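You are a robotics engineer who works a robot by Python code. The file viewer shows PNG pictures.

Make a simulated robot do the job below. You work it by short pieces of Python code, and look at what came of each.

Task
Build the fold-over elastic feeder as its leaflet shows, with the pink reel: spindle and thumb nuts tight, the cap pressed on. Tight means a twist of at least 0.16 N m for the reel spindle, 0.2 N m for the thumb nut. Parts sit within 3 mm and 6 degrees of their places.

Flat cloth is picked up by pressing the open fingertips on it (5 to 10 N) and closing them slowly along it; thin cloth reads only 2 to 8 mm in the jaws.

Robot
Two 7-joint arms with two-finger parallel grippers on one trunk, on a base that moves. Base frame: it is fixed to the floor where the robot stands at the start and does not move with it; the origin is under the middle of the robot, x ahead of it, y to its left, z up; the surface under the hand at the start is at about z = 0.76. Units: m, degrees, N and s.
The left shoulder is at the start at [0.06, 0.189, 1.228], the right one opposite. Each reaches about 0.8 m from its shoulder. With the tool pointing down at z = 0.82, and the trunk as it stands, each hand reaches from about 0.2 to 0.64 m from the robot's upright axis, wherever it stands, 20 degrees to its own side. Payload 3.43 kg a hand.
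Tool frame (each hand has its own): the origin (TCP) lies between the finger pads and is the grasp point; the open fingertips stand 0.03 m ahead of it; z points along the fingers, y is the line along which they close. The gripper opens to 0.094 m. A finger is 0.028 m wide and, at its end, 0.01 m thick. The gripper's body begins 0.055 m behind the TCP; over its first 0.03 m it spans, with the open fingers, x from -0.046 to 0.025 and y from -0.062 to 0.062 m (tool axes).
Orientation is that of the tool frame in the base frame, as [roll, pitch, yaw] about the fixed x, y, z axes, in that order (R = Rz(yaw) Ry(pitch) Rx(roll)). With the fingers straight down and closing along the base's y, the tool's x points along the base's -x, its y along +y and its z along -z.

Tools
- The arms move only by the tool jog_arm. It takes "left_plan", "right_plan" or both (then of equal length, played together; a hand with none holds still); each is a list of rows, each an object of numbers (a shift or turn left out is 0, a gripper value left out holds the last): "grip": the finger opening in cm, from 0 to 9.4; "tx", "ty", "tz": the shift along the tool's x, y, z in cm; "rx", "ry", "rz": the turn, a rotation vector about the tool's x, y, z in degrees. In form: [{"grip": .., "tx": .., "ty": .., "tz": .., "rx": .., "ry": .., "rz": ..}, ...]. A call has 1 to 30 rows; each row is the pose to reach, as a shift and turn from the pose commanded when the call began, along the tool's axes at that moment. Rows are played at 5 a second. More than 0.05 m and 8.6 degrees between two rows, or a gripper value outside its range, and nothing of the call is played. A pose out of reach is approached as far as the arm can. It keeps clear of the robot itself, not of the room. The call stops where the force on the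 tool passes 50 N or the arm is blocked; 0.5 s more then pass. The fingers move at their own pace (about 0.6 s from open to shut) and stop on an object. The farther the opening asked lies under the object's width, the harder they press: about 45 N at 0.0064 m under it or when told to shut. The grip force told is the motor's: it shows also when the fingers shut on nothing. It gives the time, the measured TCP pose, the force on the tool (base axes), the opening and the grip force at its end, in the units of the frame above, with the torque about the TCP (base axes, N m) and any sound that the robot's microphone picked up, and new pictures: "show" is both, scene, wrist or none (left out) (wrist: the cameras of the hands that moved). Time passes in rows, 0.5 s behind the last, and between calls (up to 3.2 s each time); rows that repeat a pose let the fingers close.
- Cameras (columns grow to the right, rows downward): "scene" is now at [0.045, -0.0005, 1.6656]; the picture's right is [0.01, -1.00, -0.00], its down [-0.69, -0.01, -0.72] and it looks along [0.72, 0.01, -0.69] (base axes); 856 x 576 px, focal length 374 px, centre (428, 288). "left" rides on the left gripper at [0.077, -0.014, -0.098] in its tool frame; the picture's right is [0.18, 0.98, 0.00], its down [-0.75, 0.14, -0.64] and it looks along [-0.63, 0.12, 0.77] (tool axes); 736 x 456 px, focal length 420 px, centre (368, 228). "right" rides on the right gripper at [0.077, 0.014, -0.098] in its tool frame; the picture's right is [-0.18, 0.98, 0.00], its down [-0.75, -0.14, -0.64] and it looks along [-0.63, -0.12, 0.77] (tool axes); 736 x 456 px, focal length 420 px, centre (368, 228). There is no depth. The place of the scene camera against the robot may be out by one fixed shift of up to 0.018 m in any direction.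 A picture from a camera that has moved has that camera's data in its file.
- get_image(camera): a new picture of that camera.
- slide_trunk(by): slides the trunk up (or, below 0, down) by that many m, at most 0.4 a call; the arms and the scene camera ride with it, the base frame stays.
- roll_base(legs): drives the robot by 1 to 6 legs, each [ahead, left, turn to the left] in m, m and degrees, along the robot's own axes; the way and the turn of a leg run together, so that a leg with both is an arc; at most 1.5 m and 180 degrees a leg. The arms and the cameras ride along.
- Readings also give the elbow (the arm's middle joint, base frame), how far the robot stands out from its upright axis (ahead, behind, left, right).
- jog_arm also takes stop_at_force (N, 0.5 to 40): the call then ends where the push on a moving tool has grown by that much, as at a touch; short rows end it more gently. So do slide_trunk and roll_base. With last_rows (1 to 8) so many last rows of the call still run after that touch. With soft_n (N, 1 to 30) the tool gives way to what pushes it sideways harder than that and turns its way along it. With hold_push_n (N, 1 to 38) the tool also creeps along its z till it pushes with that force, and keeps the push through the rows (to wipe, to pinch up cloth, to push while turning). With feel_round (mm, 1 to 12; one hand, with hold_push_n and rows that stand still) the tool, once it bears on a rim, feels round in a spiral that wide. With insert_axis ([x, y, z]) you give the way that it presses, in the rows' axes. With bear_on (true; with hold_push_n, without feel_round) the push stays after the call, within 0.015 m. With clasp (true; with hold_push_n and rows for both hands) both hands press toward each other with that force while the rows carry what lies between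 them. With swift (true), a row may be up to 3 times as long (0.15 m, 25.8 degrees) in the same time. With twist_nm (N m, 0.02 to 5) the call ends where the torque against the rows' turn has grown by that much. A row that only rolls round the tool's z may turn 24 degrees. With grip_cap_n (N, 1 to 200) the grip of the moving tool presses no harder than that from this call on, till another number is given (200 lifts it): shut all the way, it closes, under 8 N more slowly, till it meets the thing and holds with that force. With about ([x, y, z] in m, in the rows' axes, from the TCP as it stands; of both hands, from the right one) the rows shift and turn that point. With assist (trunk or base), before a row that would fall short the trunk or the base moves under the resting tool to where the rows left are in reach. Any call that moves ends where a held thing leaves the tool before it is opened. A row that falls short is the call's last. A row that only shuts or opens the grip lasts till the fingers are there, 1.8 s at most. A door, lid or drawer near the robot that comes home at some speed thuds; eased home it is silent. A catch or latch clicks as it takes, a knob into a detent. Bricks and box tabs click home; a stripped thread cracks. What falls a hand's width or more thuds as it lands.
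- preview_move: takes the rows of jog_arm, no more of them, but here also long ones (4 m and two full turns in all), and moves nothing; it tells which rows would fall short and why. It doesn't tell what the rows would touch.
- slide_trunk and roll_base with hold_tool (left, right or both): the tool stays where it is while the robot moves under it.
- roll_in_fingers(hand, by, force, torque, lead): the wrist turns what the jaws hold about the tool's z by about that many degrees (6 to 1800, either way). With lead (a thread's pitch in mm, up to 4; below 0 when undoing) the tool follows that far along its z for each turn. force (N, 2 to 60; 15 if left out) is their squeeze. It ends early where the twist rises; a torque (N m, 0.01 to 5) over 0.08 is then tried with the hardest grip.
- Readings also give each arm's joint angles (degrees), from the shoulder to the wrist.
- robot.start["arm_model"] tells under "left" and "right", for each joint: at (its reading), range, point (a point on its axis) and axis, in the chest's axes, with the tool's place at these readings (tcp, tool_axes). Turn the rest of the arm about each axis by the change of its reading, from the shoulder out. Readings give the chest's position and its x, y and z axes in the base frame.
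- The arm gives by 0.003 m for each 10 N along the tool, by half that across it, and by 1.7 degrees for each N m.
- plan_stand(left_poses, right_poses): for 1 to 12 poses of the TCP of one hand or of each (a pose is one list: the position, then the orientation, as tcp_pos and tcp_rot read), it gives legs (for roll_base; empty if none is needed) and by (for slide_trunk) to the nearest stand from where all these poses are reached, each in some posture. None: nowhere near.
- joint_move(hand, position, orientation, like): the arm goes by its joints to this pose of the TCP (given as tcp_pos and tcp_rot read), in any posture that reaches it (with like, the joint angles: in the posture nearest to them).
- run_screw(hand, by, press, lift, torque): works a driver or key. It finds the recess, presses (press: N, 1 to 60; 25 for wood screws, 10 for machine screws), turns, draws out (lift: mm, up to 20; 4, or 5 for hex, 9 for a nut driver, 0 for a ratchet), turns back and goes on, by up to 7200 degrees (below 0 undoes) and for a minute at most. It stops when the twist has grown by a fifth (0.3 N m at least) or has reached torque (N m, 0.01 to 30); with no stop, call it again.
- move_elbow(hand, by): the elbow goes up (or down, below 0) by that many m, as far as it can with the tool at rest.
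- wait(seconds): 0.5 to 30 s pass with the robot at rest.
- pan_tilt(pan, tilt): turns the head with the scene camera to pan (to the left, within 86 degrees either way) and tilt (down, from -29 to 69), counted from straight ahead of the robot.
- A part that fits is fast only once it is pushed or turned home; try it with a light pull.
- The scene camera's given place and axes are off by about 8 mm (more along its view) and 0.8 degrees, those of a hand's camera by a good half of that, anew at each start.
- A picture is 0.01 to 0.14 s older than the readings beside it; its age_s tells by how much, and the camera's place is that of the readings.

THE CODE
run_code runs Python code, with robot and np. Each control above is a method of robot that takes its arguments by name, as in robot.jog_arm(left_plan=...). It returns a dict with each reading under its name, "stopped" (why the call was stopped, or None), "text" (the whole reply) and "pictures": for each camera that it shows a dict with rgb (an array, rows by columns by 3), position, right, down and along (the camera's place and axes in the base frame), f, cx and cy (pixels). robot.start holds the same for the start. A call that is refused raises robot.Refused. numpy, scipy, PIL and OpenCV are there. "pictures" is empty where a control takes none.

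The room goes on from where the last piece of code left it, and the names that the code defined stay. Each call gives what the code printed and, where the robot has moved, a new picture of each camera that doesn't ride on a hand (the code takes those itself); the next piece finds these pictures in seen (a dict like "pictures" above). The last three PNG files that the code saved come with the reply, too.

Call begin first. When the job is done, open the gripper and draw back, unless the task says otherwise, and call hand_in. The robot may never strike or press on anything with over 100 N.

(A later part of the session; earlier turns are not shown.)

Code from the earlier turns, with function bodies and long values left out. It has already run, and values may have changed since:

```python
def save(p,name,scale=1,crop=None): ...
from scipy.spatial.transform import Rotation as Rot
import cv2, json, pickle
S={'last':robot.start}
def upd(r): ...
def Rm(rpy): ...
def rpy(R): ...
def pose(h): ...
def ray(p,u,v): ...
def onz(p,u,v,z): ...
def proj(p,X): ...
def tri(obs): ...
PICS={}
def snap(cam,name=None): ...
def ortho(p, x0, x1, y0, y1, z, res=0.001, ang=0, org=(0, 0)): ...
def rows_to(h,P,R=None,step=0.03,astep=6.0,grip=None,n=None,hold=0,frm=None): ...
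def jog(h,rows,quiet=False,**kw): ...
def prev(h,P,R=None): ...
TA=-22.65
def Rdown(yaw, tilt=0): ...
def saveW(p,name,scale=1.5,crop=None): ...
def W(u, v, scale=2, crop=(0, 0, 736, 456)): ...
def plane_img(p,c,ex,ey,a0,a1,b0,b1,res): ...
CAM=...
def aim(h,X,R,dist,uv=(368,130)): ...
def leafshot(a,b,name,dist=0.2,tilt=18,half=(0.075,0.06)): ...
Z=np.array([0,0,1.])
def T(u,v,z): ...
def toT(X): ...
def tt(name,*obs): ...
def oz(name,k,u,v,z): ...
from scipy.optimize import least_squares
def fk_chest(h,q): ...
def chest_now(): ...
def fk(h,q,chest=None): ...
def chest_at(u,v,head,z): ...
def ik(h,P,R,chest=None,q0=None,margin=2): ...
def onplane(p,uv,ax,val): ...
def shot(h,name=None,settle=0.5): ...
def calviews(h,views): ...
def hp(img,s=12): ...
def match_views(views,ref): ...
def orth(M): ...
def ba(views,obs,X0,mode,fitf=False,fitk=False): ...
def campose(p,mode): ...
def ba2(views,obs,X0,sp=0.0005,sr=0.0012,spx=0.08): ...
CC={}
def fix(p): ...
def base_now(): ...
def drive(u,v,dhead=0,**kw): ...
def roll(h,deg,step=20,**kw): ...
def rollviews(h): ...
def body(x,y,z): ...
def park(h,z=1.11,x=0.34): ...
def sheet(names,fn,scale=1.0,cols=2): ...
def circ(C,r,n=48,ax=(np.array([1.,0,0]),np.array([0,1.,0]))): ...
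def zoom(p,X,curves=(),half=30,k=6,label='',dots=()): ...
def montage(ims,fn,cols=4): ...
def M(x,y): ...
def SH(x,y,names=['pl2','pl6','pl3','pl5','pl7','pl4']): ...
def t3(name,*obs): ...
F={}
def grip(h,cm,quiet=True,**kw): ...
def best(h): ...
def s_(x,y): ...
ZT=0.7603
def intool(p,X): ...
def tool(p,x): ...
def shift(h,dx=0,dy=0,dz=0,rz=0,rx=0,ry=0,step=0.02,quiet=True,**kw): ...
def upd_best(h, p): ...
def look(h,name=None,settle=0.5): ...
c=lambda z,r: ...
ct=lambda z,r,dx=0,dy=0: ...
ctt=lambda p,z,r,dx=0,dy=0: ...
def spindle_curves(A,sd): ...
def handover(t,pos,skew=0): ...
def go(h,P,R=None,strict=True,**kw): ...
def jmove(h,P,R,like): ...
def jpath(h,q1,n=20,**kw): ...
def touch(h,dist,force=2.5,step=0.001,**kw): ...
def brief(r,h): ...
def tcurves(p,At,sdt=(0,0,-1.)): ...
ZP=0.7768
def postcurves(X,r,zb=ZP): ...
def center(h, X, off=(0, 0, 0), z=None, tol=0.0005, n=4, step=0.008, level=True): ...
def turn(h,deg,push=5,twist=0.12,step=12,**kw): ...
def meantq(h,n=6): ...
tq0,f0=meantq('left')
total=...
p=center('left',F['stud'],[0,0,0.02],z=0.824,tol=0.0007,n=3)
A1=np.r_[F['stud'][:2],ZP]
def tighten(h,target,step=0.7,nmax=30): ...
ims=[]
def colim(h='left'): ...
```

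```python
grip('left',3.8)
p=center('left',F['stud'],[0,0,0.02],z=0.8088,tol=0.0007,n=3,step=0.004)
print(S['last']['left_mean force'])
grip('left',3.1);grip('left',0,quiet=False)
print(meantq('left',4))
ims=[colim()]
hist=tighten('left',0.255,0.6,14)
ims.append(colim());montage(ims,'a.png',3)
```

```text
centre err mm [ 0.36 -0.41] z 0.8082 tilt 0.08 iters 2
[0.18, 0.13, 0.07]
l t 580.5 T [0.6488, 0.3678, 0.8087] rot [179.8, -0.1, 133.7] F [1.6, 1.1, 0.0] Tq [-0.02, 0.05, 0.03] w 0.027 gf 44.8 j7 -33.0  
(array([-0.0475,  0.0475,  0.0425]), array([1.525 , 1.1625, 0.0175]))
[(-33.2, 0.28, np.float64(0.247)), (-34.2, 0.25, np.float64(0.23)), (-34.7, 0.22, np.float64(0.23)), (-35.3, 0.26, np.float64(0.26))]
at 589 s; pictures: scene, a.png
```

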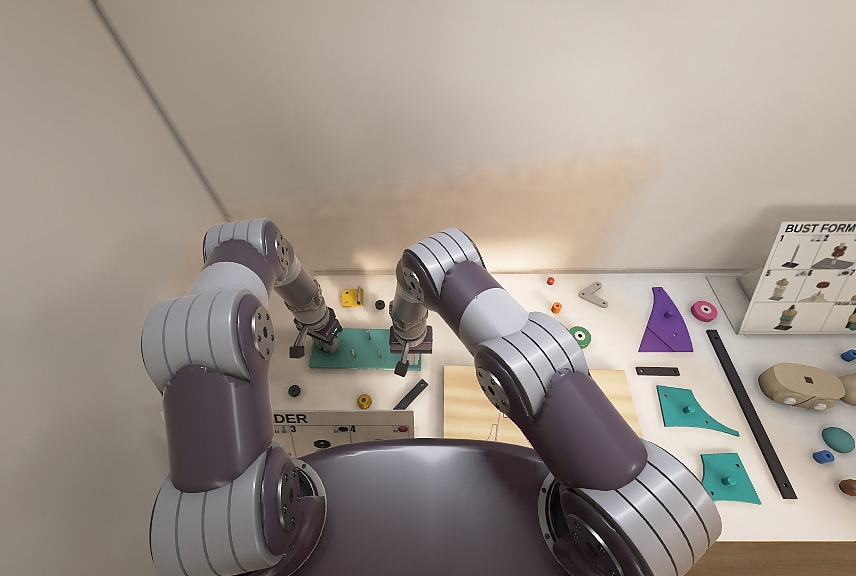

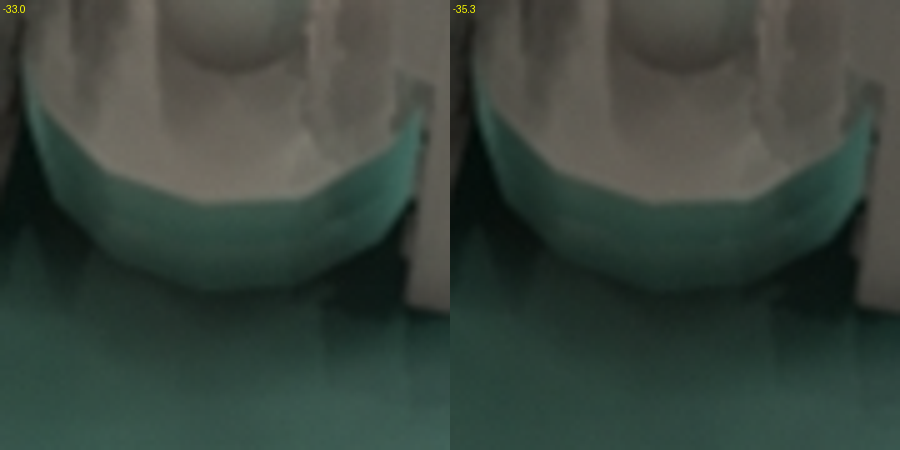

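```python
grip('left',5.0)
shift('left',dz=-0.075,step=0.015)
p=look('left','st1')
go('left',np.r_[F['stud'][:2],0.90],Rdown(TA+70),quiet=True);look('left','st2')
go('left',np.r_[F['stud'][:2],0.90],Rdown(TA),quiet=True);look('left','st3')
shift('right',dz=-0.04,step=0.01)
grip('right',9.4,grip_cap_n=200)
go('right',np.r_[F['disc'][:2],0.86],Rdown(TA),quiet=True);look('right','d1')
go('right',np.r_[F['disc'][:2],0.86],Rdown(TA+70),quiet=True);look('right','d2')
A1=np.r_[F['stud'][:2],ZP]
ims=[zoom(PICS[v],A1+Z*0.035,spindle_curves(A1,Z),half=70,k=3,label=v) for v in ('st1','st2','st3')]
D=F['disc']
ims+=[zoom(PICS[v],D,[circ(D,0.0055),circ(D,0.026),circ(np.r_[D[:2],ZT],0.026)],half=70,k=3,label=v) for v in ('d1','d2')]
montage(ims,'a.png',3)
```

```text
at 607 s; pictures: scene, a.png
```

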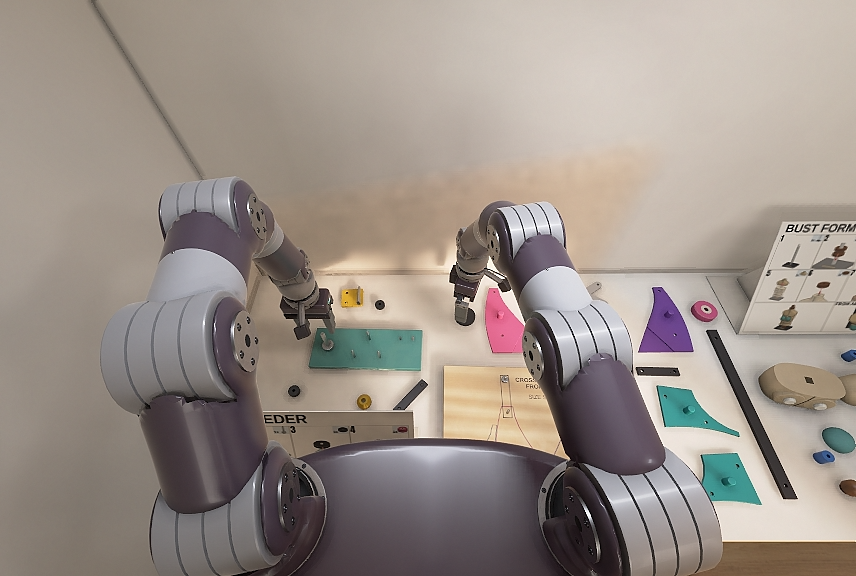

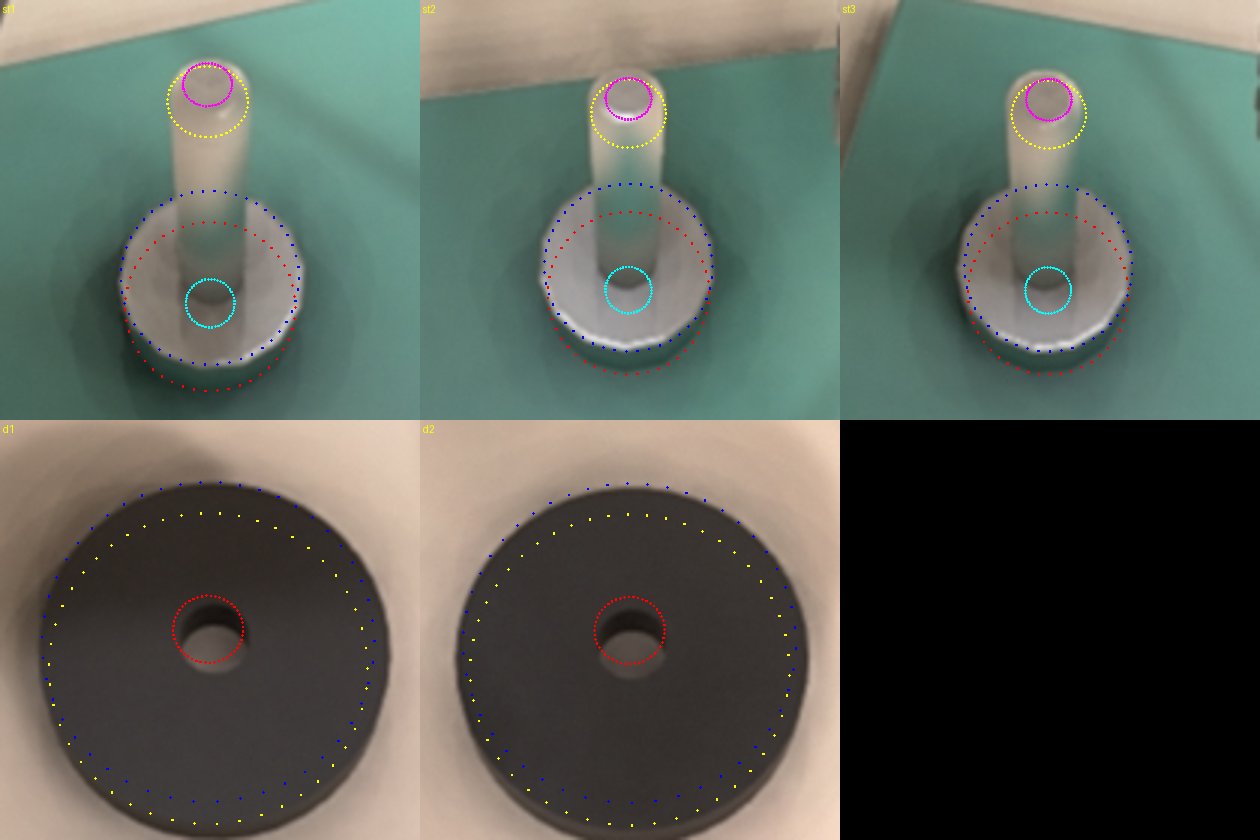

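```python
from scipy.ndimage import map_coordinates
def sil(p,c,r,z0,z1,n=72):
    # silhouette points of an upright cylinder: for each rim angle, the top or bottom point, whichever is outermost
    a=np.linspace(0,2*np.pi,n,endpoint=False);e=np.stack([np.cos(a),np.sin(a),0*a],1)
    C=np.array([c[0],c[1],0.]);face=((p['position']-C)[:2]@e[:,:2].T)>r
    z=np.where(face,z0,z1);X=C+r*e+z[:,None]*Z
    return X,e
def edges(p,X,e,rng=5,minc=12,mask=None):
    q=proj(p,X);t=np.cross(Z,e);dq=proj(p,X+t*1e-4)-q;nn=np.stack([dq[:,1],-dq[:,0]],1);nn/=np.linalg.norm(nn,axis=1,keepdims=True)
    nn*=np.sign(((proj(p,X+e*1e-4)-q)*nn).sum(1))[:,None]
    s=np.arange(-rng-1,rng+1.01,0.25);P=q[:,None]+s[None,:,None]*nn[:,None]
    im=p.setdefault('_b',cv2.GaussianBlur(p['rgb'].astype(np.float32),(0,0),0.6))
    v=np.stack([map_coordinates(im[...,k],[P[...,1],P[...,0]],order=1,mode='nearest') for k in range(3)],-1)
    g=np.linalg.norm(v[:,8:]-v[:,:-8],axis=-1);ss=s[4:-4]
    k=g.argmax(1);ok=(g.max(1)>minc)&(k>0)&(k<len(ss)-1)&(q[:,0]>3)&(q[:,0]<732)&(q[:,1]>3)&(q[:,1]<452)
    d=np.zeros(len(q))
    for i in np.where(ok)[0]:
        w=np.clip(g[i]-0.7*g[i].max(),0,None)*(abs(ss-ss[k[i]])<1.6);d[i]=(w*ss).sum()/w.sum()
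    if mask is not None: ok&=mask(p,q,X,e)
    return q+d[:,None]*nn,nn,ok
def fitcyl(views,c,r,z0,z1,hole=None,free='xy',rng=(6,3,2),minc=15,mask=None,verbose=True):
    names=['x','y','r','z0','z1','h'];x=np.array([c[0],c[1],r,z0,z1,hole or 0.]);idx=[0,1]+[i for i in range(2,6) if names[i] in free.split(',')]
    def model(p,x,ref=None):
        X,e=sil(p,x[:2] if ref is None else ref[:2],x[2] if ref is None else ref[2],0,1)
        top=X[:,2]>0.5;X=np.c_[x[:2]+x[2]*e[:,:2],np.where(top,x[4],x[3])]
        if hole:
            e2=e[::3];X=np.r_[X,np.c_[x[:2]+x[5]*e2[:,:2],np.full(len(e2),x[4])]];e=np.r_[e,e2]
        return X,e
    for rg in rng:
        ob=[];x0=x.copy()
        for p in views:
            X,e=model(p,x0);ob.append(edges(p,X,e,rg,minc,mask))
        def f(y):
            xx=x0.copy();xx[idx]=y
            return np.concatenate([((proj(p,model(p,xx,x0)[0])-q)*nn).sum(1)[ok] for p,(q,nn,ok) in zip(views,ob)])
        s=least_squares(f,x0[idx],loss='cauchy',f_scale=0.6,x_scale=0.001);x[idx]=s.x
    if verbose: print('fit T',np.round(toT([x[0],x[1],x[4]]),4),'r',round(x[2],4),'z0',round(x[3],4),'hole',round(x[5],4),'n',len(s.fun),'med',round(float(np.median(abs(s.fun))),2))
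    return x
def cylcurves(x): 
    o=[circ([x[0],x[1],x[4]],x[2],72),circ([x[0],x[1],x[3]],x[2],72)]
    if x[5]>0: o.append(circ([x[0],x[1],x[4]],x[5],32))
    return o
xd=fitcyl([PICS['d1'],PICS['d2']],D,0.028,ZT,0.768,hole=0.0056,free='r,z1,h,z0')
for v in ('d1','d2'): fitcyl([PICS[v]],xd[:2],*xd[2:5],hole=xd[5])
montage([zoom(PICS[v],[xd[0],xd[1],0.765],cylcurves(xd),half=80,k=4,label=v) for v in ('d1','d2')],'a.png')
```

```text
fit T [0.7442 0.0138 0.7677] r 0.028 z0 0.7589 hole 0.0056 n 186 med 0.12
fit T [0.7441 0.0138 0.7677] r 0.028 z0 0.7589 hole 0.0056 n 92 med 0.09
fit T [0.7443 0.0138 0.7677] r 0.028 z0 0.7589 hole 0.0056 n 94 med 0.07
at 607 s; pictures: a.png
```

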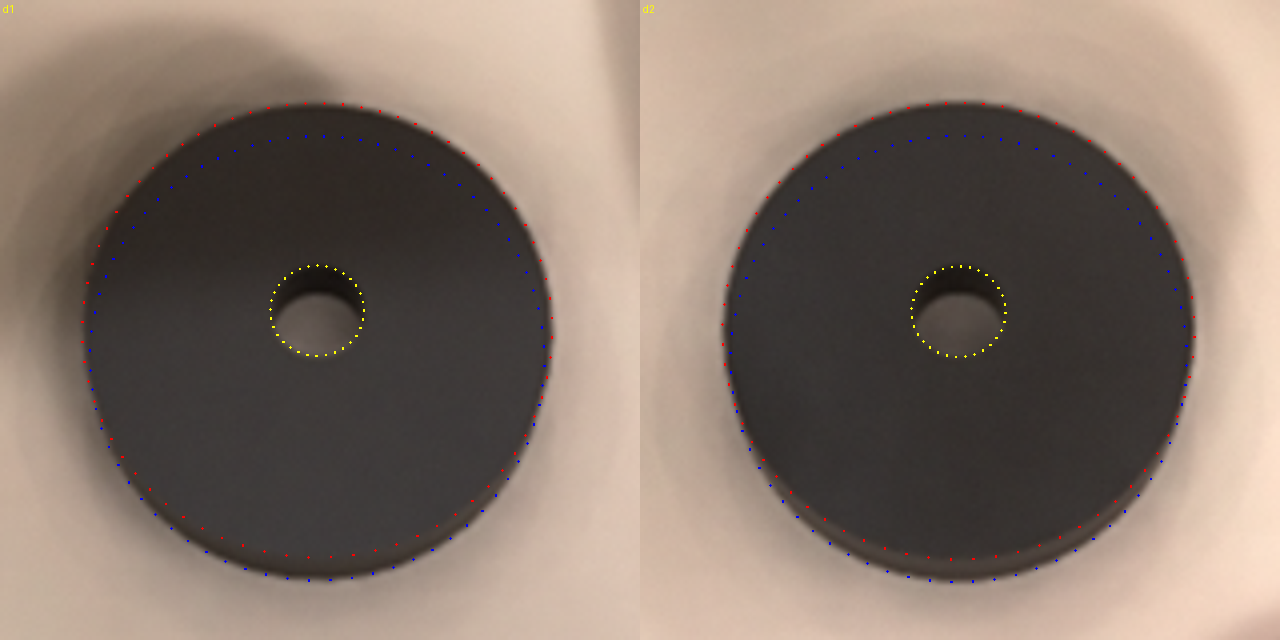

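```python
go('right',T(0.66,-0.05,0.98),Rdown(TA),quiet=True);park('right')
go('left',T(0.63,0.33,1.0),Rdown(TA),quiet=True)
go('left',body(0.38,0.20,1.10),Rdown(TA),quiet=True)
drive(0.21,-0.12)
def approach(h,x,yaw,opening,ztip,zhover=0.06,name=None,mask=None,minc=15):
    # x: cylinder [x,y,r,z0,z1,hole]; come down round it, re-fitting it by sight
    x=x.copy()
    go(h,[x[0],x[1],x[4]+0.03+zhover],Rdown(yaw),grip=opening,quiet=True)
    p=look(h);x=fitcyl([p],x[:2],*x[2:5],hole=x[5] or None,mask=mask,minc=minc)
    go(h,[x[0],x[1],x[4]+0.03+0.012],Rdown(yaw),step=0.015,quiet=True)
    for zt in (x[4]+0.03+0.004,ztip+0.03,None,None,None):
        p=look(h);x=fitcyl([p],x[:2],*x[2:5],hole=x[5] or None,verbose=False,mask=mask,minc=minc)
        d=intool(p,[x[0],x[1],(x[3]+x[4])/2]);print('  off mm',np.round(d[:2]*1000,2),'z',round(p['P'][2],4),'tilt',np.round(p['R'][2,:2]*57.3,2))
        if zt is None and np.hypot(*d[:2])<0.0005: break
        rv=np.degrees(p['R'].T@np.cross(p['R'][:,2],[0,0,-1.]))
        if zt is None or np.linalg.norm(rv)<0.25: rv*=0
        g=0.8 if zt is None else 1
        r=shift(h,d[0]*g,d[1]*g,0 if zt is None else p['P'][2]-zt,rx=rv[0],ry=rv[1],step=0.004,stop_at_force=4)
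        if r['stopped']: break
    p=look(h,name);x=fitcyl([p],x[:2],*x[2:5],hole=x[5] or None,verbose=False,mask=mask,minc=minc)
    print('final off',np.round(intool(p,[x[0],x[1],x[4]])*1000,2),'z',p['P'][2],S['last'][h+'_mean force'])
    return p,x
xd[3]=ZT;xd[4]=0.7688
go('left',T(0.70,0.03,1.0),Rdown(TA),quiet=True)
p,xd=approach('left',xd,TA,7.0,ZT+0.0012)
montage([zoom(p,[xd[0],xd[1],0.765],cylcurves(xd),half=130,k=3)],'a.png')
```

```text
r t 613.0 T [0.5344, -0.1089, 1.1111] rot [179.8, -0.1, 157.3] F [0.2, 0.6, -0.5] Tq [-0.01, 0.05, 0.03] w 0.0936 gf 0.0 j7 -5.9  
base T [ 0.207  -0.1183  0.    ] head-TA -0.3500000000000014 stop None chest z 1.2364 []
fit T [0.7464 0.0136 0.7688] r 0.028 z0 0.7603 hole 0.0056 n 92 med 0.2
  off mm [1.2 0.8] z 0.8102 tilt [0.07 0.11]
  off mm [-0.16  0.1 ] z 0.8021 tilt [0.04 0.11]
  off mm [ 0.08 -0.12] z 0.7906 tilt [0.03 0.1 ]
final off [ 0.1  -0.12 21.78] z 0.7905754688764817 [-0.42, -0.16, 0.14]
at 628 s; pictures: scene, a.png
```

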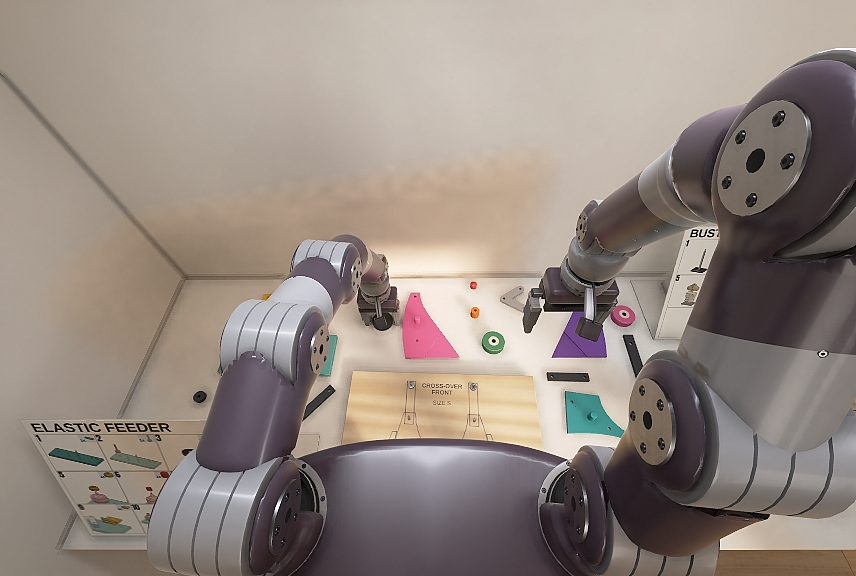

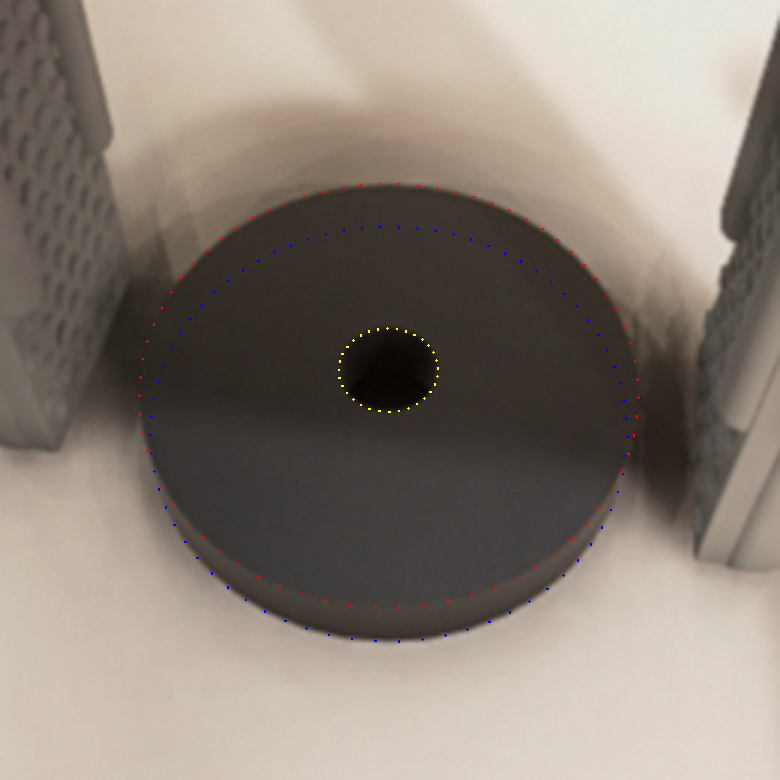

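```python
def fit_in_hand(p,r,th,hole,guess,mask=None,tilt=False,minc=12,freez=True,verbose=True,rng=(5,3,2)):
    # guess: tool coordinates of the top face's centre. Returns it refined (and tilt about the tool's y and x, deg)
    x=np.r_[guess,0,0].astype(float);idx=[0,1]+([2] if freez else [])+([3] if tilt else [])
    a=np.linspace(0,2*np.pi,72,endpoint=False);e0=np.stack([np.cos(a),np.sin(a),0*a],1)
    cam=CC[p['hand']]['pos']
    def model(x,ref):
        face=(cam[:2]-ref[:2])@e0[:,:2].T>r
        Xl=r*e0+np.where(face,th,0)[:,None]*Z;e=e0
        if hole: Xl=np.r_[Xl,hole*e0[::3]];e=np.r_[e0,e0[::3]]
        Rl=Rot.from_euler('y',x[3]).as_matrix()
        return p['P']+(x[:3]+Xl@Rl.T)@p['R'].T,e@p['R'].T
    for rg in rng:
        x0=x.copy();X,e=model(x0,x0);q,nn,ok=edges(p,X,e,rg,minc,mask)
        el=e@p['R'];side=np.abs(el[:,1])>0.88;side[72:]=False;ok&=~side
        def f(y):
            xx=x0.copy();xx[idx]=y;return ((proj(p,model(xx,x0)[0])-q)*nn).sum(1)[ok]
        s=least_squares(f,x0[idx],loss='cauchy',f_scale=0.5,x_scale=0.001);x[idx]=s.x
    if verbose: print('in hand mm',np.round(x[:3]*1000,2),'tilt',round(np.degrees(x[3]),2),'n',len(s.fun),'med',round(float(np.median(abs(s.fun))),2))
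    return x
def heldcurves(p,x,r,th,hole):
    ax=(p['R'][:,0],p['R'][:,1]);o=[circ(tool(p,x[:3]),r,72,ax),circ(tool(p,x[:3]+[0,0,th]),r,72,ax)]
    if hole:o.append(circ(tool(p,x[:3]),hole,32,ax))
    return o
def take(h,x,lift=0.004):
    w=x[2]*200
    grip(h,w+0.35);r=grip(h,0,quiet=False,grip_cap_n=200)
    p=look(h);g=intool(p,[x[0],x[1],x[4]]);th=x[4]-x[3]
    g1=fit_in_hand(p,x[2],th,x[5],g);im1=zoom(p,tool(p,g1[:3]+[0,0,th/2]),heldcurves(p,g1,x[2],th,x[5]),half=100,k=3)
    shift(h,dz=-lift,step=0.001,quiet=False)
    p=look(h,None,1.0);g2=fit_in_hand(p,x[2],th,x[5],g1[:3]);im2=zoom(p,tool(p,g1[:3]+[0,0,th/2]),heldcurves(p,g1,x[2],th,x[5]),half=100,k=3)
    print(S['last'][h+'_mean force'])
    montage([im1,im2],'a.png');return g2
gd=take('left',xd)
```

```text
l t 629.5 T [0.7446, 0.0118, 0.7908] rot [179.9, -0.2, 157.5] F [0.2, -0.5, -0.1] Tq [0.03, 0.01, -0.02] w 0.0538 gf 45.5 j7 7.3  
in hand mm [-0.01  0.01 21.79] tilt 0.0 n 73 med 0.1
l t 631.0 T [0.7441, 0.0122, 0.7956] rot [179.9, -0.2, 157.5] F [-0.7, 0.2, 0.5] Tq [0.02, -0.02, -0.02] w 0.0538 gf 44.8 j7 7.2  
in hand mm [ 0.08  0.01 21.71] tilt 0.0 n 73 med 0.09
[-0.14, -0.18, -0.36]
at 632 s; pictures: scene, a.png
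```

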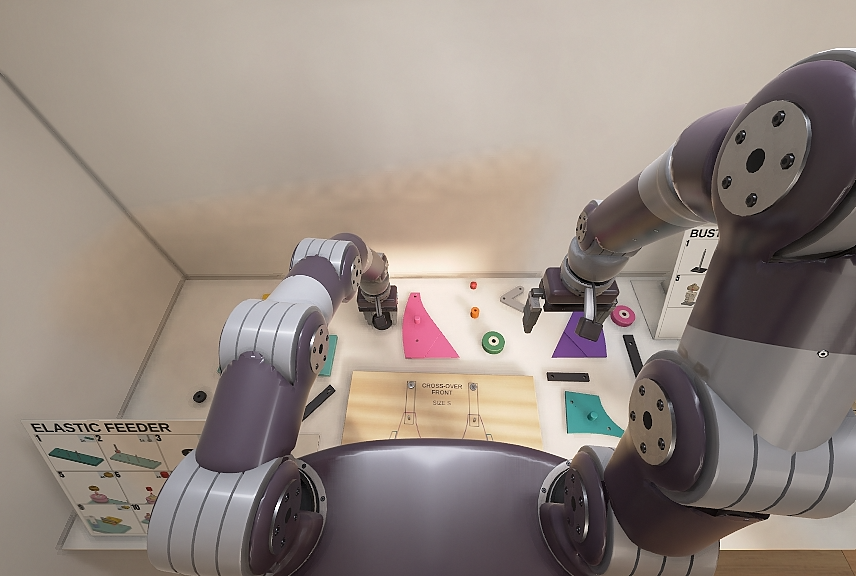

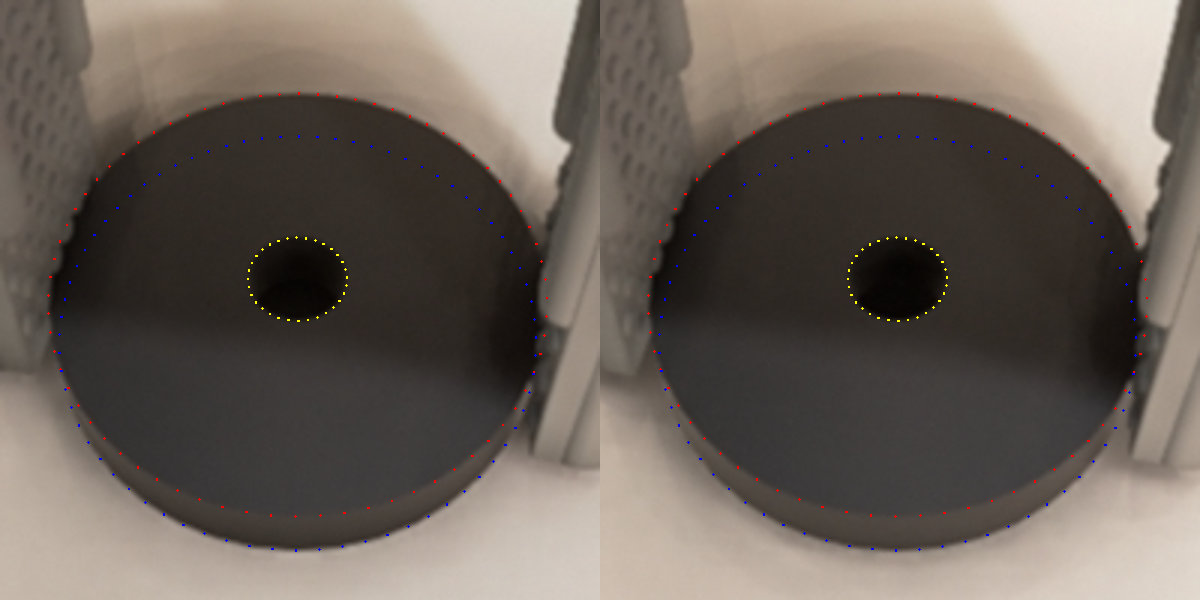

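```python
shift('left',dz=-0.03,step=0.005)
go('left',T(0.67,0.07,0.96),Rdown(TA),step=0.015,quiet=True)
drive(0.195,0.10)
SP=np.r_[F['stud'][:2],ZP+0.070]
go('left',np.r_[SP[:2],0.93],Rdown(TA),step=0.015,quiet=True)
p=look('left');gd=fit_in_hand(p,0.028,0.0085,0.0056,gd[:3],tilt=True)
OBS=(T(0.645,0.15,0.885),Rdown(TA+90,35))
prev('right',*OBS)
print(ik('right',*OBS))
```

```text
base T [0.1947 0.0988 0.    ] head-TA 0.04999999999999716 stop None chest z 1.2366 []
in hand mm [-0.32  0.05 22.64] tilt -0.6 n 66 med 0.08
every row is in reach
(array([-17.7822,  69.7792,   2.4323,  93.4379, -93.6338, -33.2852,  25.4518]), np.float64(0.0007876554046261472), np.float64(0.00019289595485774233))
at 641 s; pictures: scene
```

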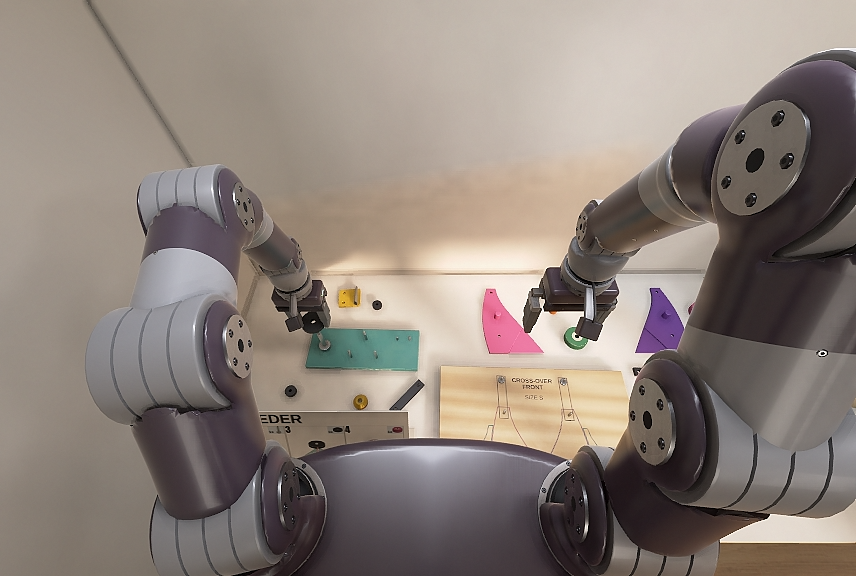

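```python
p=look('left','di0');A1=np.r_[SP[:2],ZP]
im0=zoom(p,A1+Z*0.02,spindle_curves(A1,Z),half=70,k=4)
offd=np.array([0.0001,0,0.0303])
p=center('left',SP,offd,z=SP[2]+offd[2]+0.004,tol=0.0007,n=3)
r=touch('left',0.016,3,0.001)
p=look('left','di1');print('bottom',p['P'][2]-offd[2],S['last']['left_mean force'],intool(p,SP))
g=fit_in_hand(p,0.028,0.0085,0,gd[:3],tilt=True)
montage([im0,zoom(p,tool(p,offd),heldcurves(p,gd,0.028,0.0085,0.0056),half=140,k=2)],'a.png')
```

```text
centre err mm [ 0.19 -0.22] z 0.8812 tilt 0.14 iters 1
l t 647.3 T [0.6482, 0.367, 0.865] rot [179.9, 0.2, 157.6] F [-0.2, 0.6, -0.1] Tq [-0.01, -0.03, 0.01] w 0.0538 gf 44.7 j7 -11.3  
bottom 0.8343674170889916 [0.81, 0.16, 0.02] [-0.0004  0.0007  0.0179]
in hand mm [-0.16  0.06 22.33] tilt -0.24 n 41 med 0.07
at 648 s; pictures: scene, a.png
```

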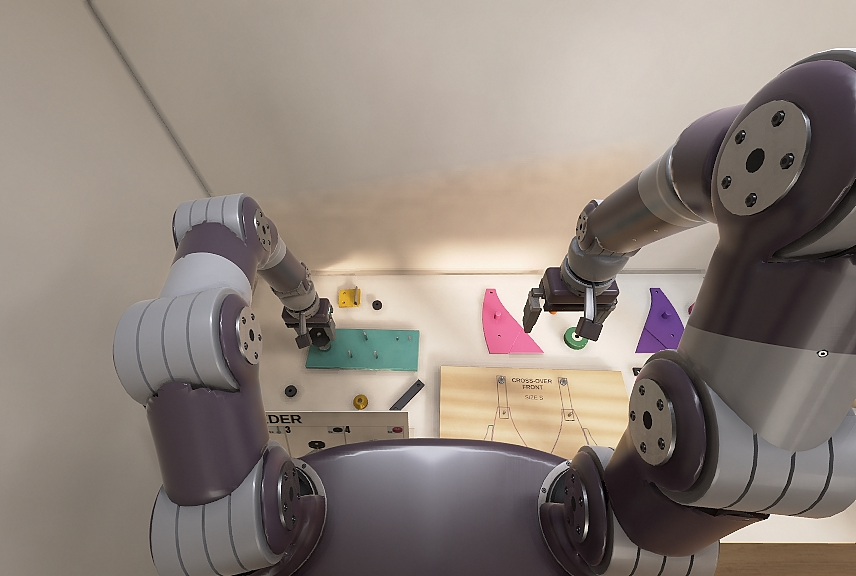

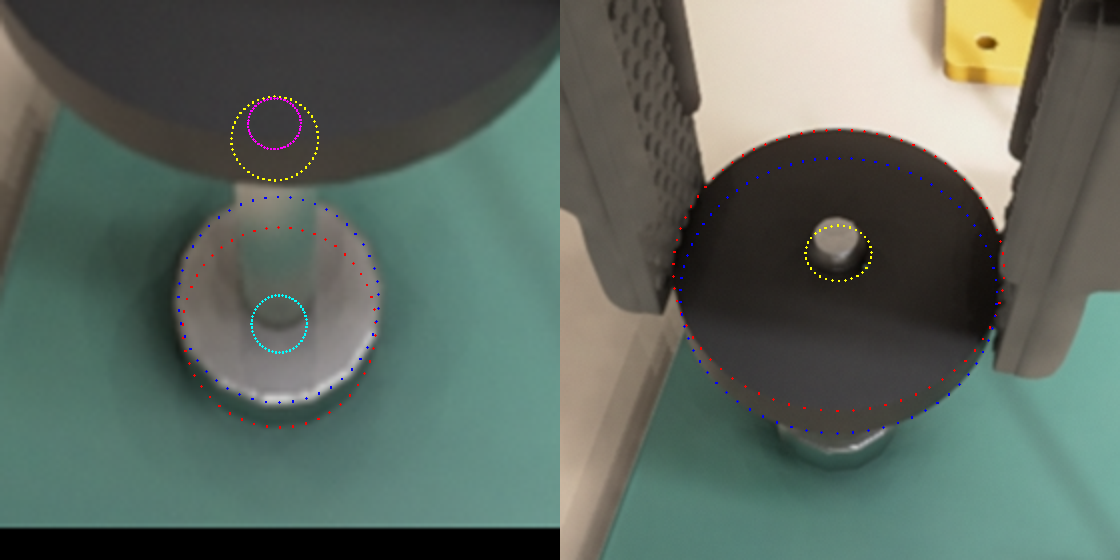

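```python
def slide_down(h,zgoal,offz,X=None,force=3.0,seg=0.016):
    # lower till the part's bottom (tool depth offz) is at zgoal or touches; keep over X, ease sideways forces
    for i in range(10):
        p=look(h);zb=p['P'][2]-offz;f=np.array(S['last'][h+'_mean force']);left=zb-zgoal
        print('  bottom',round(zb,4),'F',f)
        lat=np.zeros(3)
        if np.hypot(*f[:2])>1.2: lat=p['R'].T@np.r_[f[:2],0]*0.00015
        if np.linalg.norm(lat)>0: shift(h,lat[0],lat[1],0)
        last=left<seg
        r=touch(h,(left+0.003) if last else min(seg,left-0.004),force,0.0007 if last else 0.002)
        if r['stopped'] or last: break
    p=look(h);print('end bottom',round(p['P'][2]-offz,4),'goal',zgoal,S['last'][h+'_mean force']);return p
p=slide_down('left',ZP+0.012,offd[2])
g=fit_in_hand(p,0.028,0.0085,0,gd[:3],tilt=True)
saveW(p,'a.png',1.5)
```

```text
bottom 0.8344 F [ 0.97  0.43 -0.26]
l t 650.3 T [0.6481, 0.3688, 0.8485] rot [-180.0, 0.1, 157.6] F [0.4, -0.3, 0.1] Tq [-0.01, -0.03, 0.03] w 0.0538 gf 45.6 j7 -11.6  
  bottom 0.818 F [ 0.75 -0.45 -0.35]
l t 652.8 T [0.6484, 0.3675, 0.8315] rot [179.9, 0.1, 157.6] F [-0.1, 0.4, -0.2] Tq [0.01, -0.01, 0.0] w 0.0538 gf 44.5 j7 -11.5  
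  bottom 0.8011 F [ 0.17 -0.49 -0.31]
l t 657.8 T [0.6481, 0.3675, 0.8203] rot [179.9, 0.1, 157.6] F [0.2, 0.0, 2.0] Tq [-0.02, 0.02, -0.01] w 0.0538 gf 45.2 j7 -11.5  
end bottom 0.7893 goal 0.7888000000000001 [0.12, -0.23, 2.42]
in hand mm [-0.    0.03 22.05] tilt -0.45 n 42 med 0.07
at 658 s; pictures: scene, a.png
```

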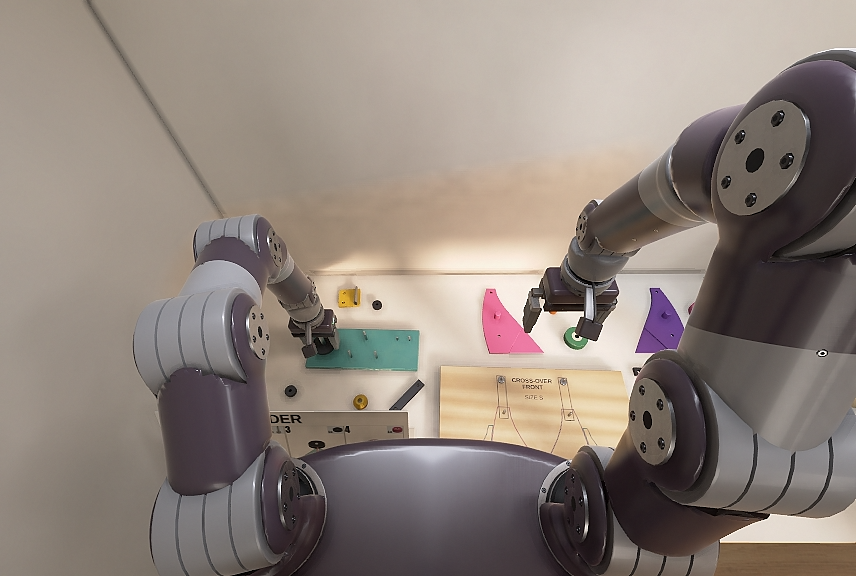

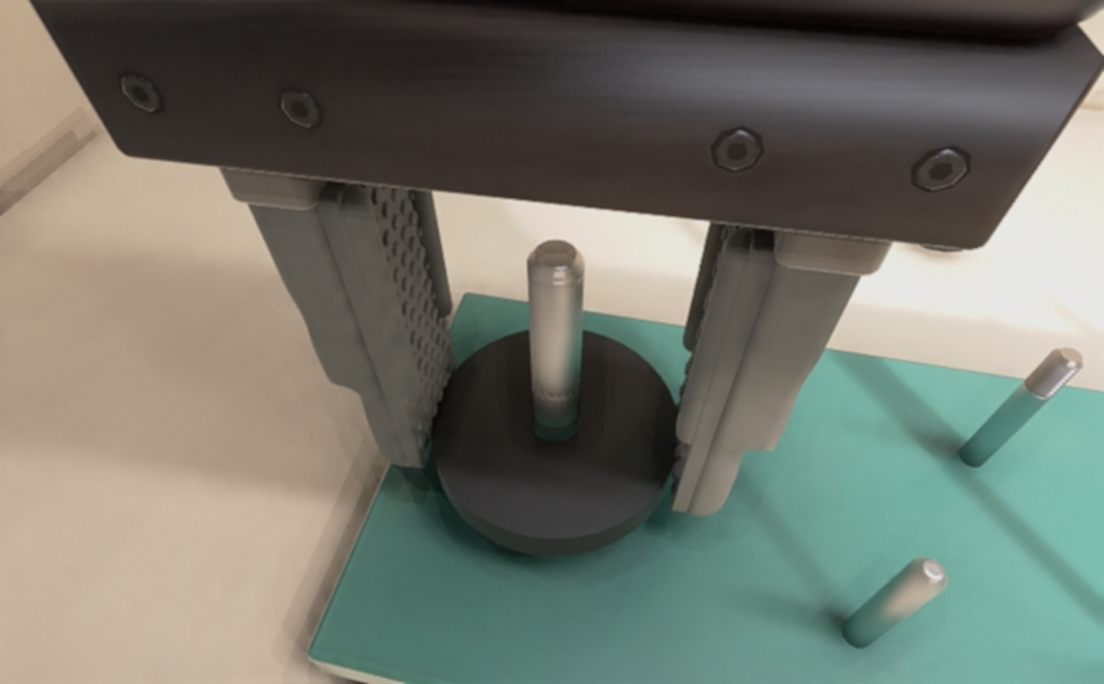

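```python
grip('left',7.0)
shift('left',dz=-0.07,step=0.015)
p=look('left','dz');xd2=fitcyl([p],SP[:2],0.028,0.789,0.7975,free='z1')
for k in ('r1','r2','r3','r4','r5','r6','r7'):
    q=PICS[k];q['hand']='right'
    if 'P' not in q:
        c,Rc=campose(q,'pic');R=Rc@CAM['right']['R'].T;q['tcp']=c-R@CAM['right']['pos'];q['Rt']=R;PICS[k]=fix(q)
ph=[k for k in PICS if k.startswith('h7')]
print('bust leaflet BL',toT(onz(PICS['r1'],*W(912,372),0.762)),toT(onz(PICS['r3'],*W(1230,397),0.762)),toT(onz(PICS['r2'],*W(437,422),0.762)))
print('foot back',toT(onz(PICS['h9'],*W(1011,157,1.5),0.762)))
F['pink']=t3('pink',(PICS['r1'],*W(790,321)),(PICS['h9'],*W(1083,291,1.5)))
F['blue1']=t3('blue1',(PICS['r1'],*W(1294,723)),(PICS['r2'],*W(814,576)))
print('blue1 z',toT(onz(PICS['r1'],*W(1294,723),0.784)),toT(onz(PICS['r2'],*W(814,576),0.784)))
print('blue2',toT(onz(PICS['r1'],*W(1256,319),0.784)))
print('pole base',toT(onz(PICS['s4'],1088/1.8,515/1.8,0.775)))
print('strip end',toT(onz(PICS['r1'],*W(822,387),0.767)),'purple',toT(onz(PICS['r1'],*W(722,380),0.764)))
```

```text
fit T [0.6494 0.3676 0.7977] r 0.028 z0 0.789 hole 0.0 n 53 med 0.09
bust leaflet BL [ 0.6901 -0.7001  0.762 ] [ 0.6847 -0.6973  0.762 ] [ 0.6884 -0.6993  0.762 ]
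foot back [ 0.8751 -0.6957  0.762 ]
pink T [ 0.753  -0.6329  0.7807] [[-0.0, -0.5], [-0.2, 1.0]]
blue1 T [ 0.3882 -0.7335  0.7822] [[-0.1, 0.1], [0.0, -0.1]]
blue1 z [ 0.3879 -0.7319  0.784 ] [ 0.3876 -0.7325  0.784 ]
blue2 [ 0.6234 -0.9398  0.784 ]
pole base [ 0.3367 -1.111   0.775 ]
strip end [ 0.6972 -0.6318  0.767 ] purple [ 0.7331 -0.5718  0.764 ]
at 661 s; pictures: scene
```

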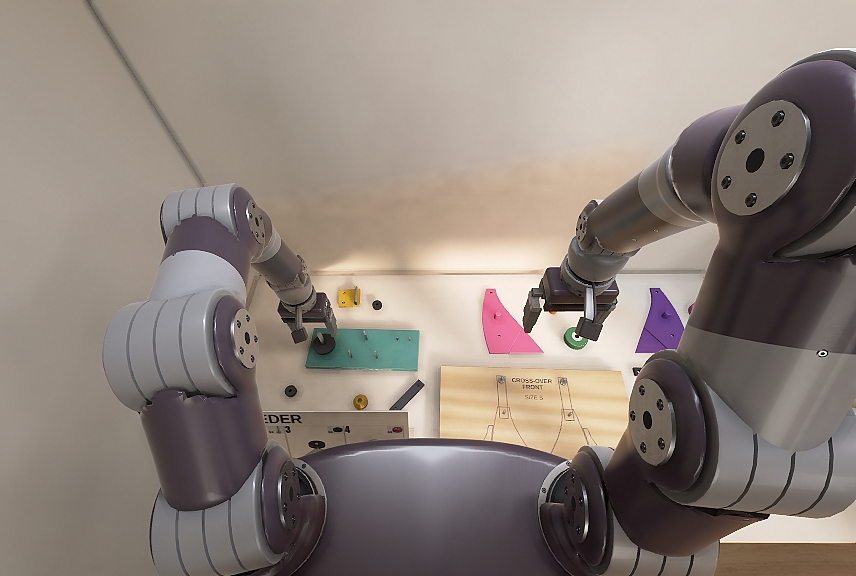

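```python
go('left',T(0.63,0.33,1.0),Rdown(TA),quiet=True)
go('left',body(0.38,0.20,1.10),Rdown(TA),quiet=True)
drive(0.235,-0.66)
go('left',T(0.70,-0.56,0.97),Rdown(TA-45),quiet=True,grip=9.4)
look('left','k1')
go('left',T(0.753,-0.615,0.89),Rdown(TA-90),quiet=True)
look('left','k2')
xp=fitcyl([PICS['k1'],PICS['k2']],F['pink'],0.028,ZT,0.780,hole=0.0056,free='r,z1,h')
saveW(PICS['k2'],'b.png',1.5)
montage([zoom(PICS[v],[xp[0],xp[1],0.77],cylcurves(xp),half=80,k=4,label=v) for v in ('k1','k2')],'a.png')
```

```text
base T [ 0.2296 -0.6667  0.    ] head-TA -0.05000000000000071 stop None chest z 1.2362 []
fit T [ 0.7528 -0.6339  0.7819] r 0.028 z0 0.7603 hole 0.0053 n 192 med 0.38
at 673 s; pictures: scene, b.png, a.png
```

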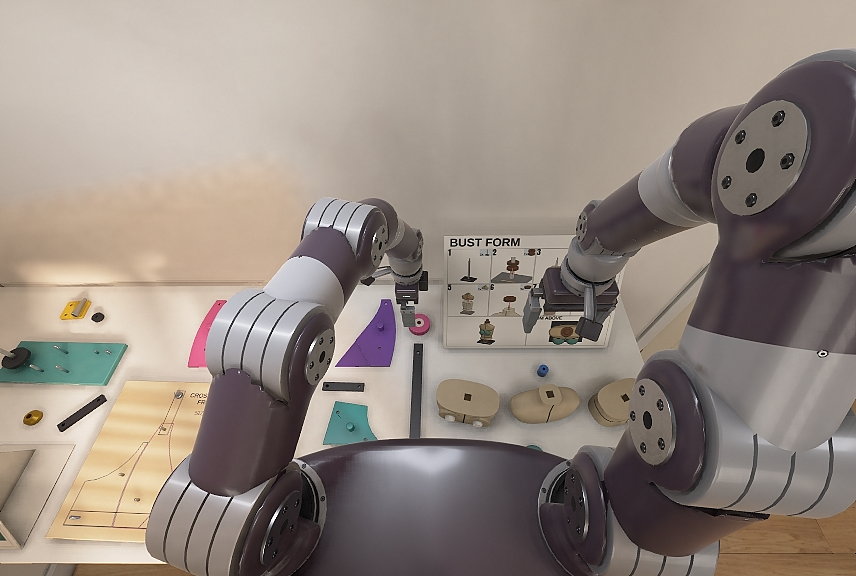

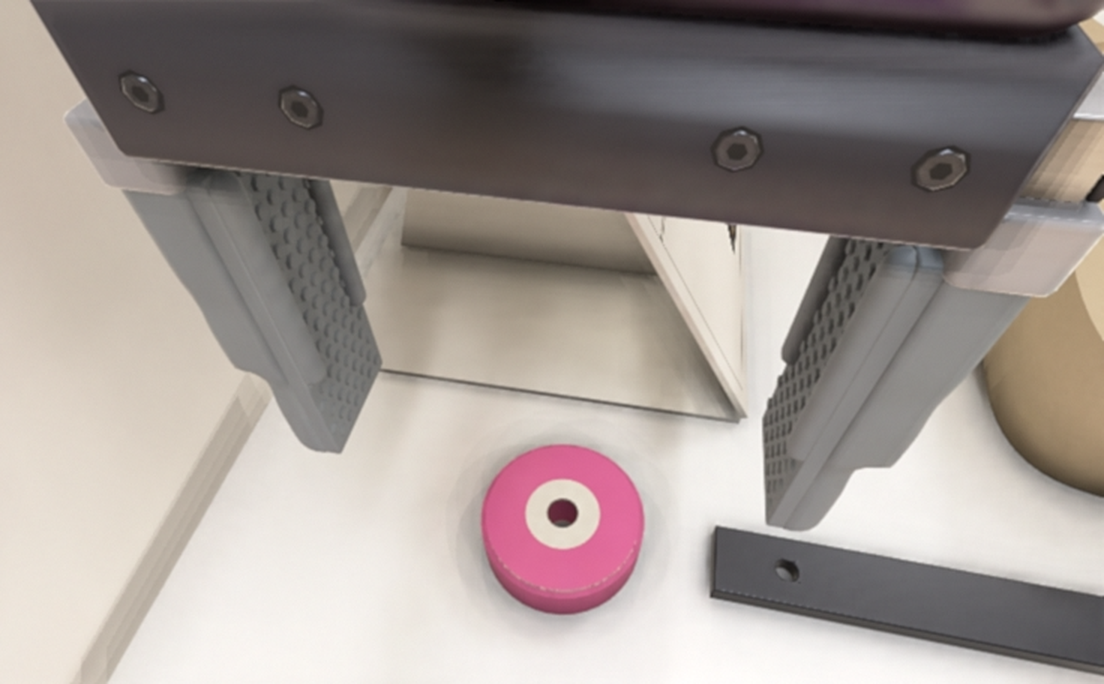

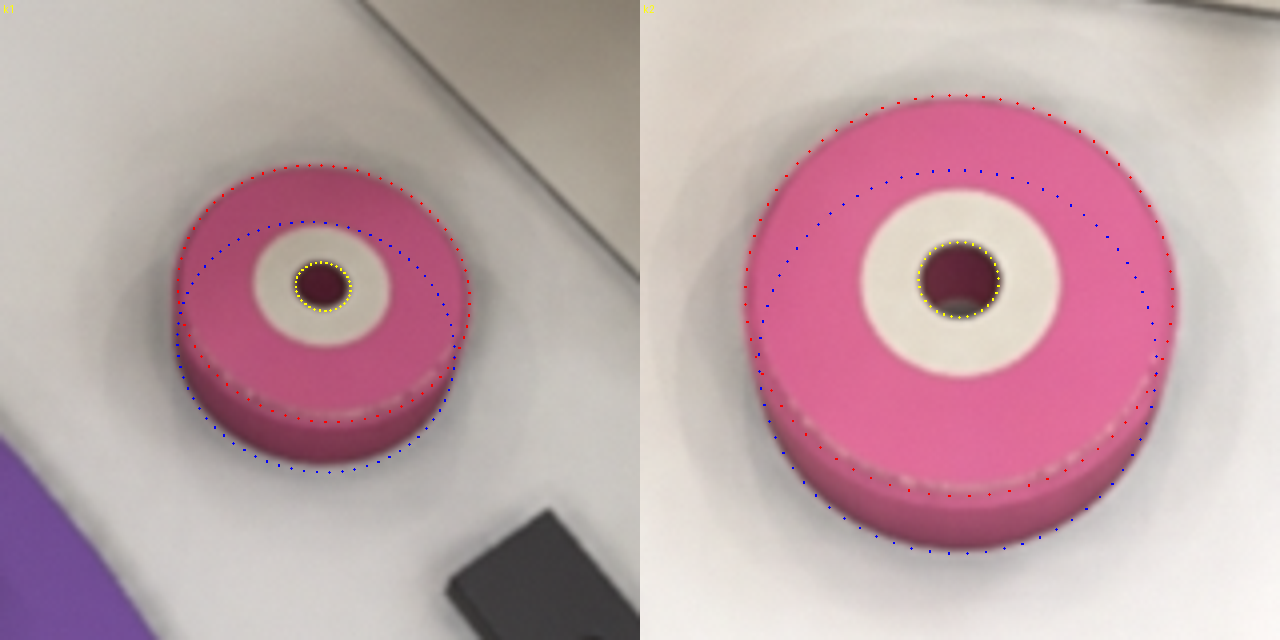

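```python
def fitcirc(views,C,r,free='xy',rng=(6,3,2),minc=15,mask=None,verbose=True,n=48):
    x=np.r_[C,r];idx=[0,1]+([2] if 'z' in free else [])+([3] if 'r' in free else [])
    a=np.linspace(0,2*np.pi,n,endpoint=False);e=np.stack([np.cos(a),np.sin(a),0*a],1)
    for rg in rng:
        x0=x.copy();ob=[edges(p,x0[:3]+x0[3]*e,e,rg,minc,mask) for p in views]
        def f(y):
            xx=x0.copy();xx[idx]=y
            return np.concatenate([((proj(p,xx[:3]+xx[3]*e)-q)*nn).sum(1)[ok] for p,(q,nn,ok) in zip(views,ob)])
        s=least_squares(f,x0[idx],loss='cauchy',f_scale=0.6,x_scale=0.001);x[idx]=s.x
    if verbose: print('circ T',np.round(toT(x[:3]),4),'r',round(x[3],4),'n',len(s.fun),'med',round(float(np.median(abs(s.fun))),2))
    return x
xl=fitcirc([PICS['k1'],PICS['k2']],np.r_[xp[:2],0.781],0.013,'xyzr')
def approach2(h,locate,X,yaw,opening,ztip,zhover=0.06,zmid=None):
    # locate(p,X) -> refined centre (3D) of the part's top
    X=np.array(X,float)
    go(h,[X[0],X[1],X[2]+0.03+zhover],Rdown(yaw),grip=opening,quiet=True)
    p=look(h);X=locate(p,X)
    go(h,[X[0],X[1],X[2]+0.03+0.012],Rdown(yaw),step=0.015,quiet=True)
    for zt in (X[2]+0.03+0.004,ztip+0.03,None,None,None):
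        p=look(h);X=locate(p,X)
        d=intool(p,X);print('  off mm',np.round(d[:2]*1000,2),'z',round(p['P'][2],4),'tilt',np.round(p['R'][2,:2]*57.3,2))
        if zt is None and np.hypot(*d[:2])<0.0005: break
        rv=np.degrees(p['R'].T@np.cross(p['R'][:,2],[0,0,-1.]))
        if zt is None or np.linalg.norm(rv)<0.25: rv*=0
        g=0.8 if zt is None else 1
        r=shift(h,d[0]*g,d[1]*g,0 if zt is None else p['P'][2]-zt,rx=rv[0],ry=rv[1],step=0.004,stop_at_force=4)
        if r['stopped']: break
    p=look(h);X=locate(p,X)
    print('final off',np.round(intool(p,X)*1000,2),'z',p['P'][2],S['last'][h+'_mean force'])
    return p,X
locP=lambda p,X:fitcirc([p],X,xl[3],verbose=False)[:3]
p,Xp=approach2('left',locP,xl[:3],TA-90,6.8,ZT+0.002)
saveW(p,'a.png',1.5)
```

```text
circ T [ 0.7524 -0.6329  0.784 ] r 0.013 n 96 med 0.06
  off mm [-0.51 -0.76] z 0.8252 tilt [-0.11 -0.1 ]
  off mm [0.43 0.53] z 0.8193 tilt [-0.1  -0.03]
  off mm [0.64 0.45] z 0.7916 tilt [-0.09 -0.05]
  off mm [-0.4  -0.58] z 0.7925 tilt [-0.09 -0.01]
  off mm [-0.42 -0.57] z 0.7925 tilt [-0.09 -0.02]
final off [0.41 0.3  7.82] z 0.7918656573409343 [0.17, 0.04, 0.05]
at 683 s; pictures: scene, a.png
```

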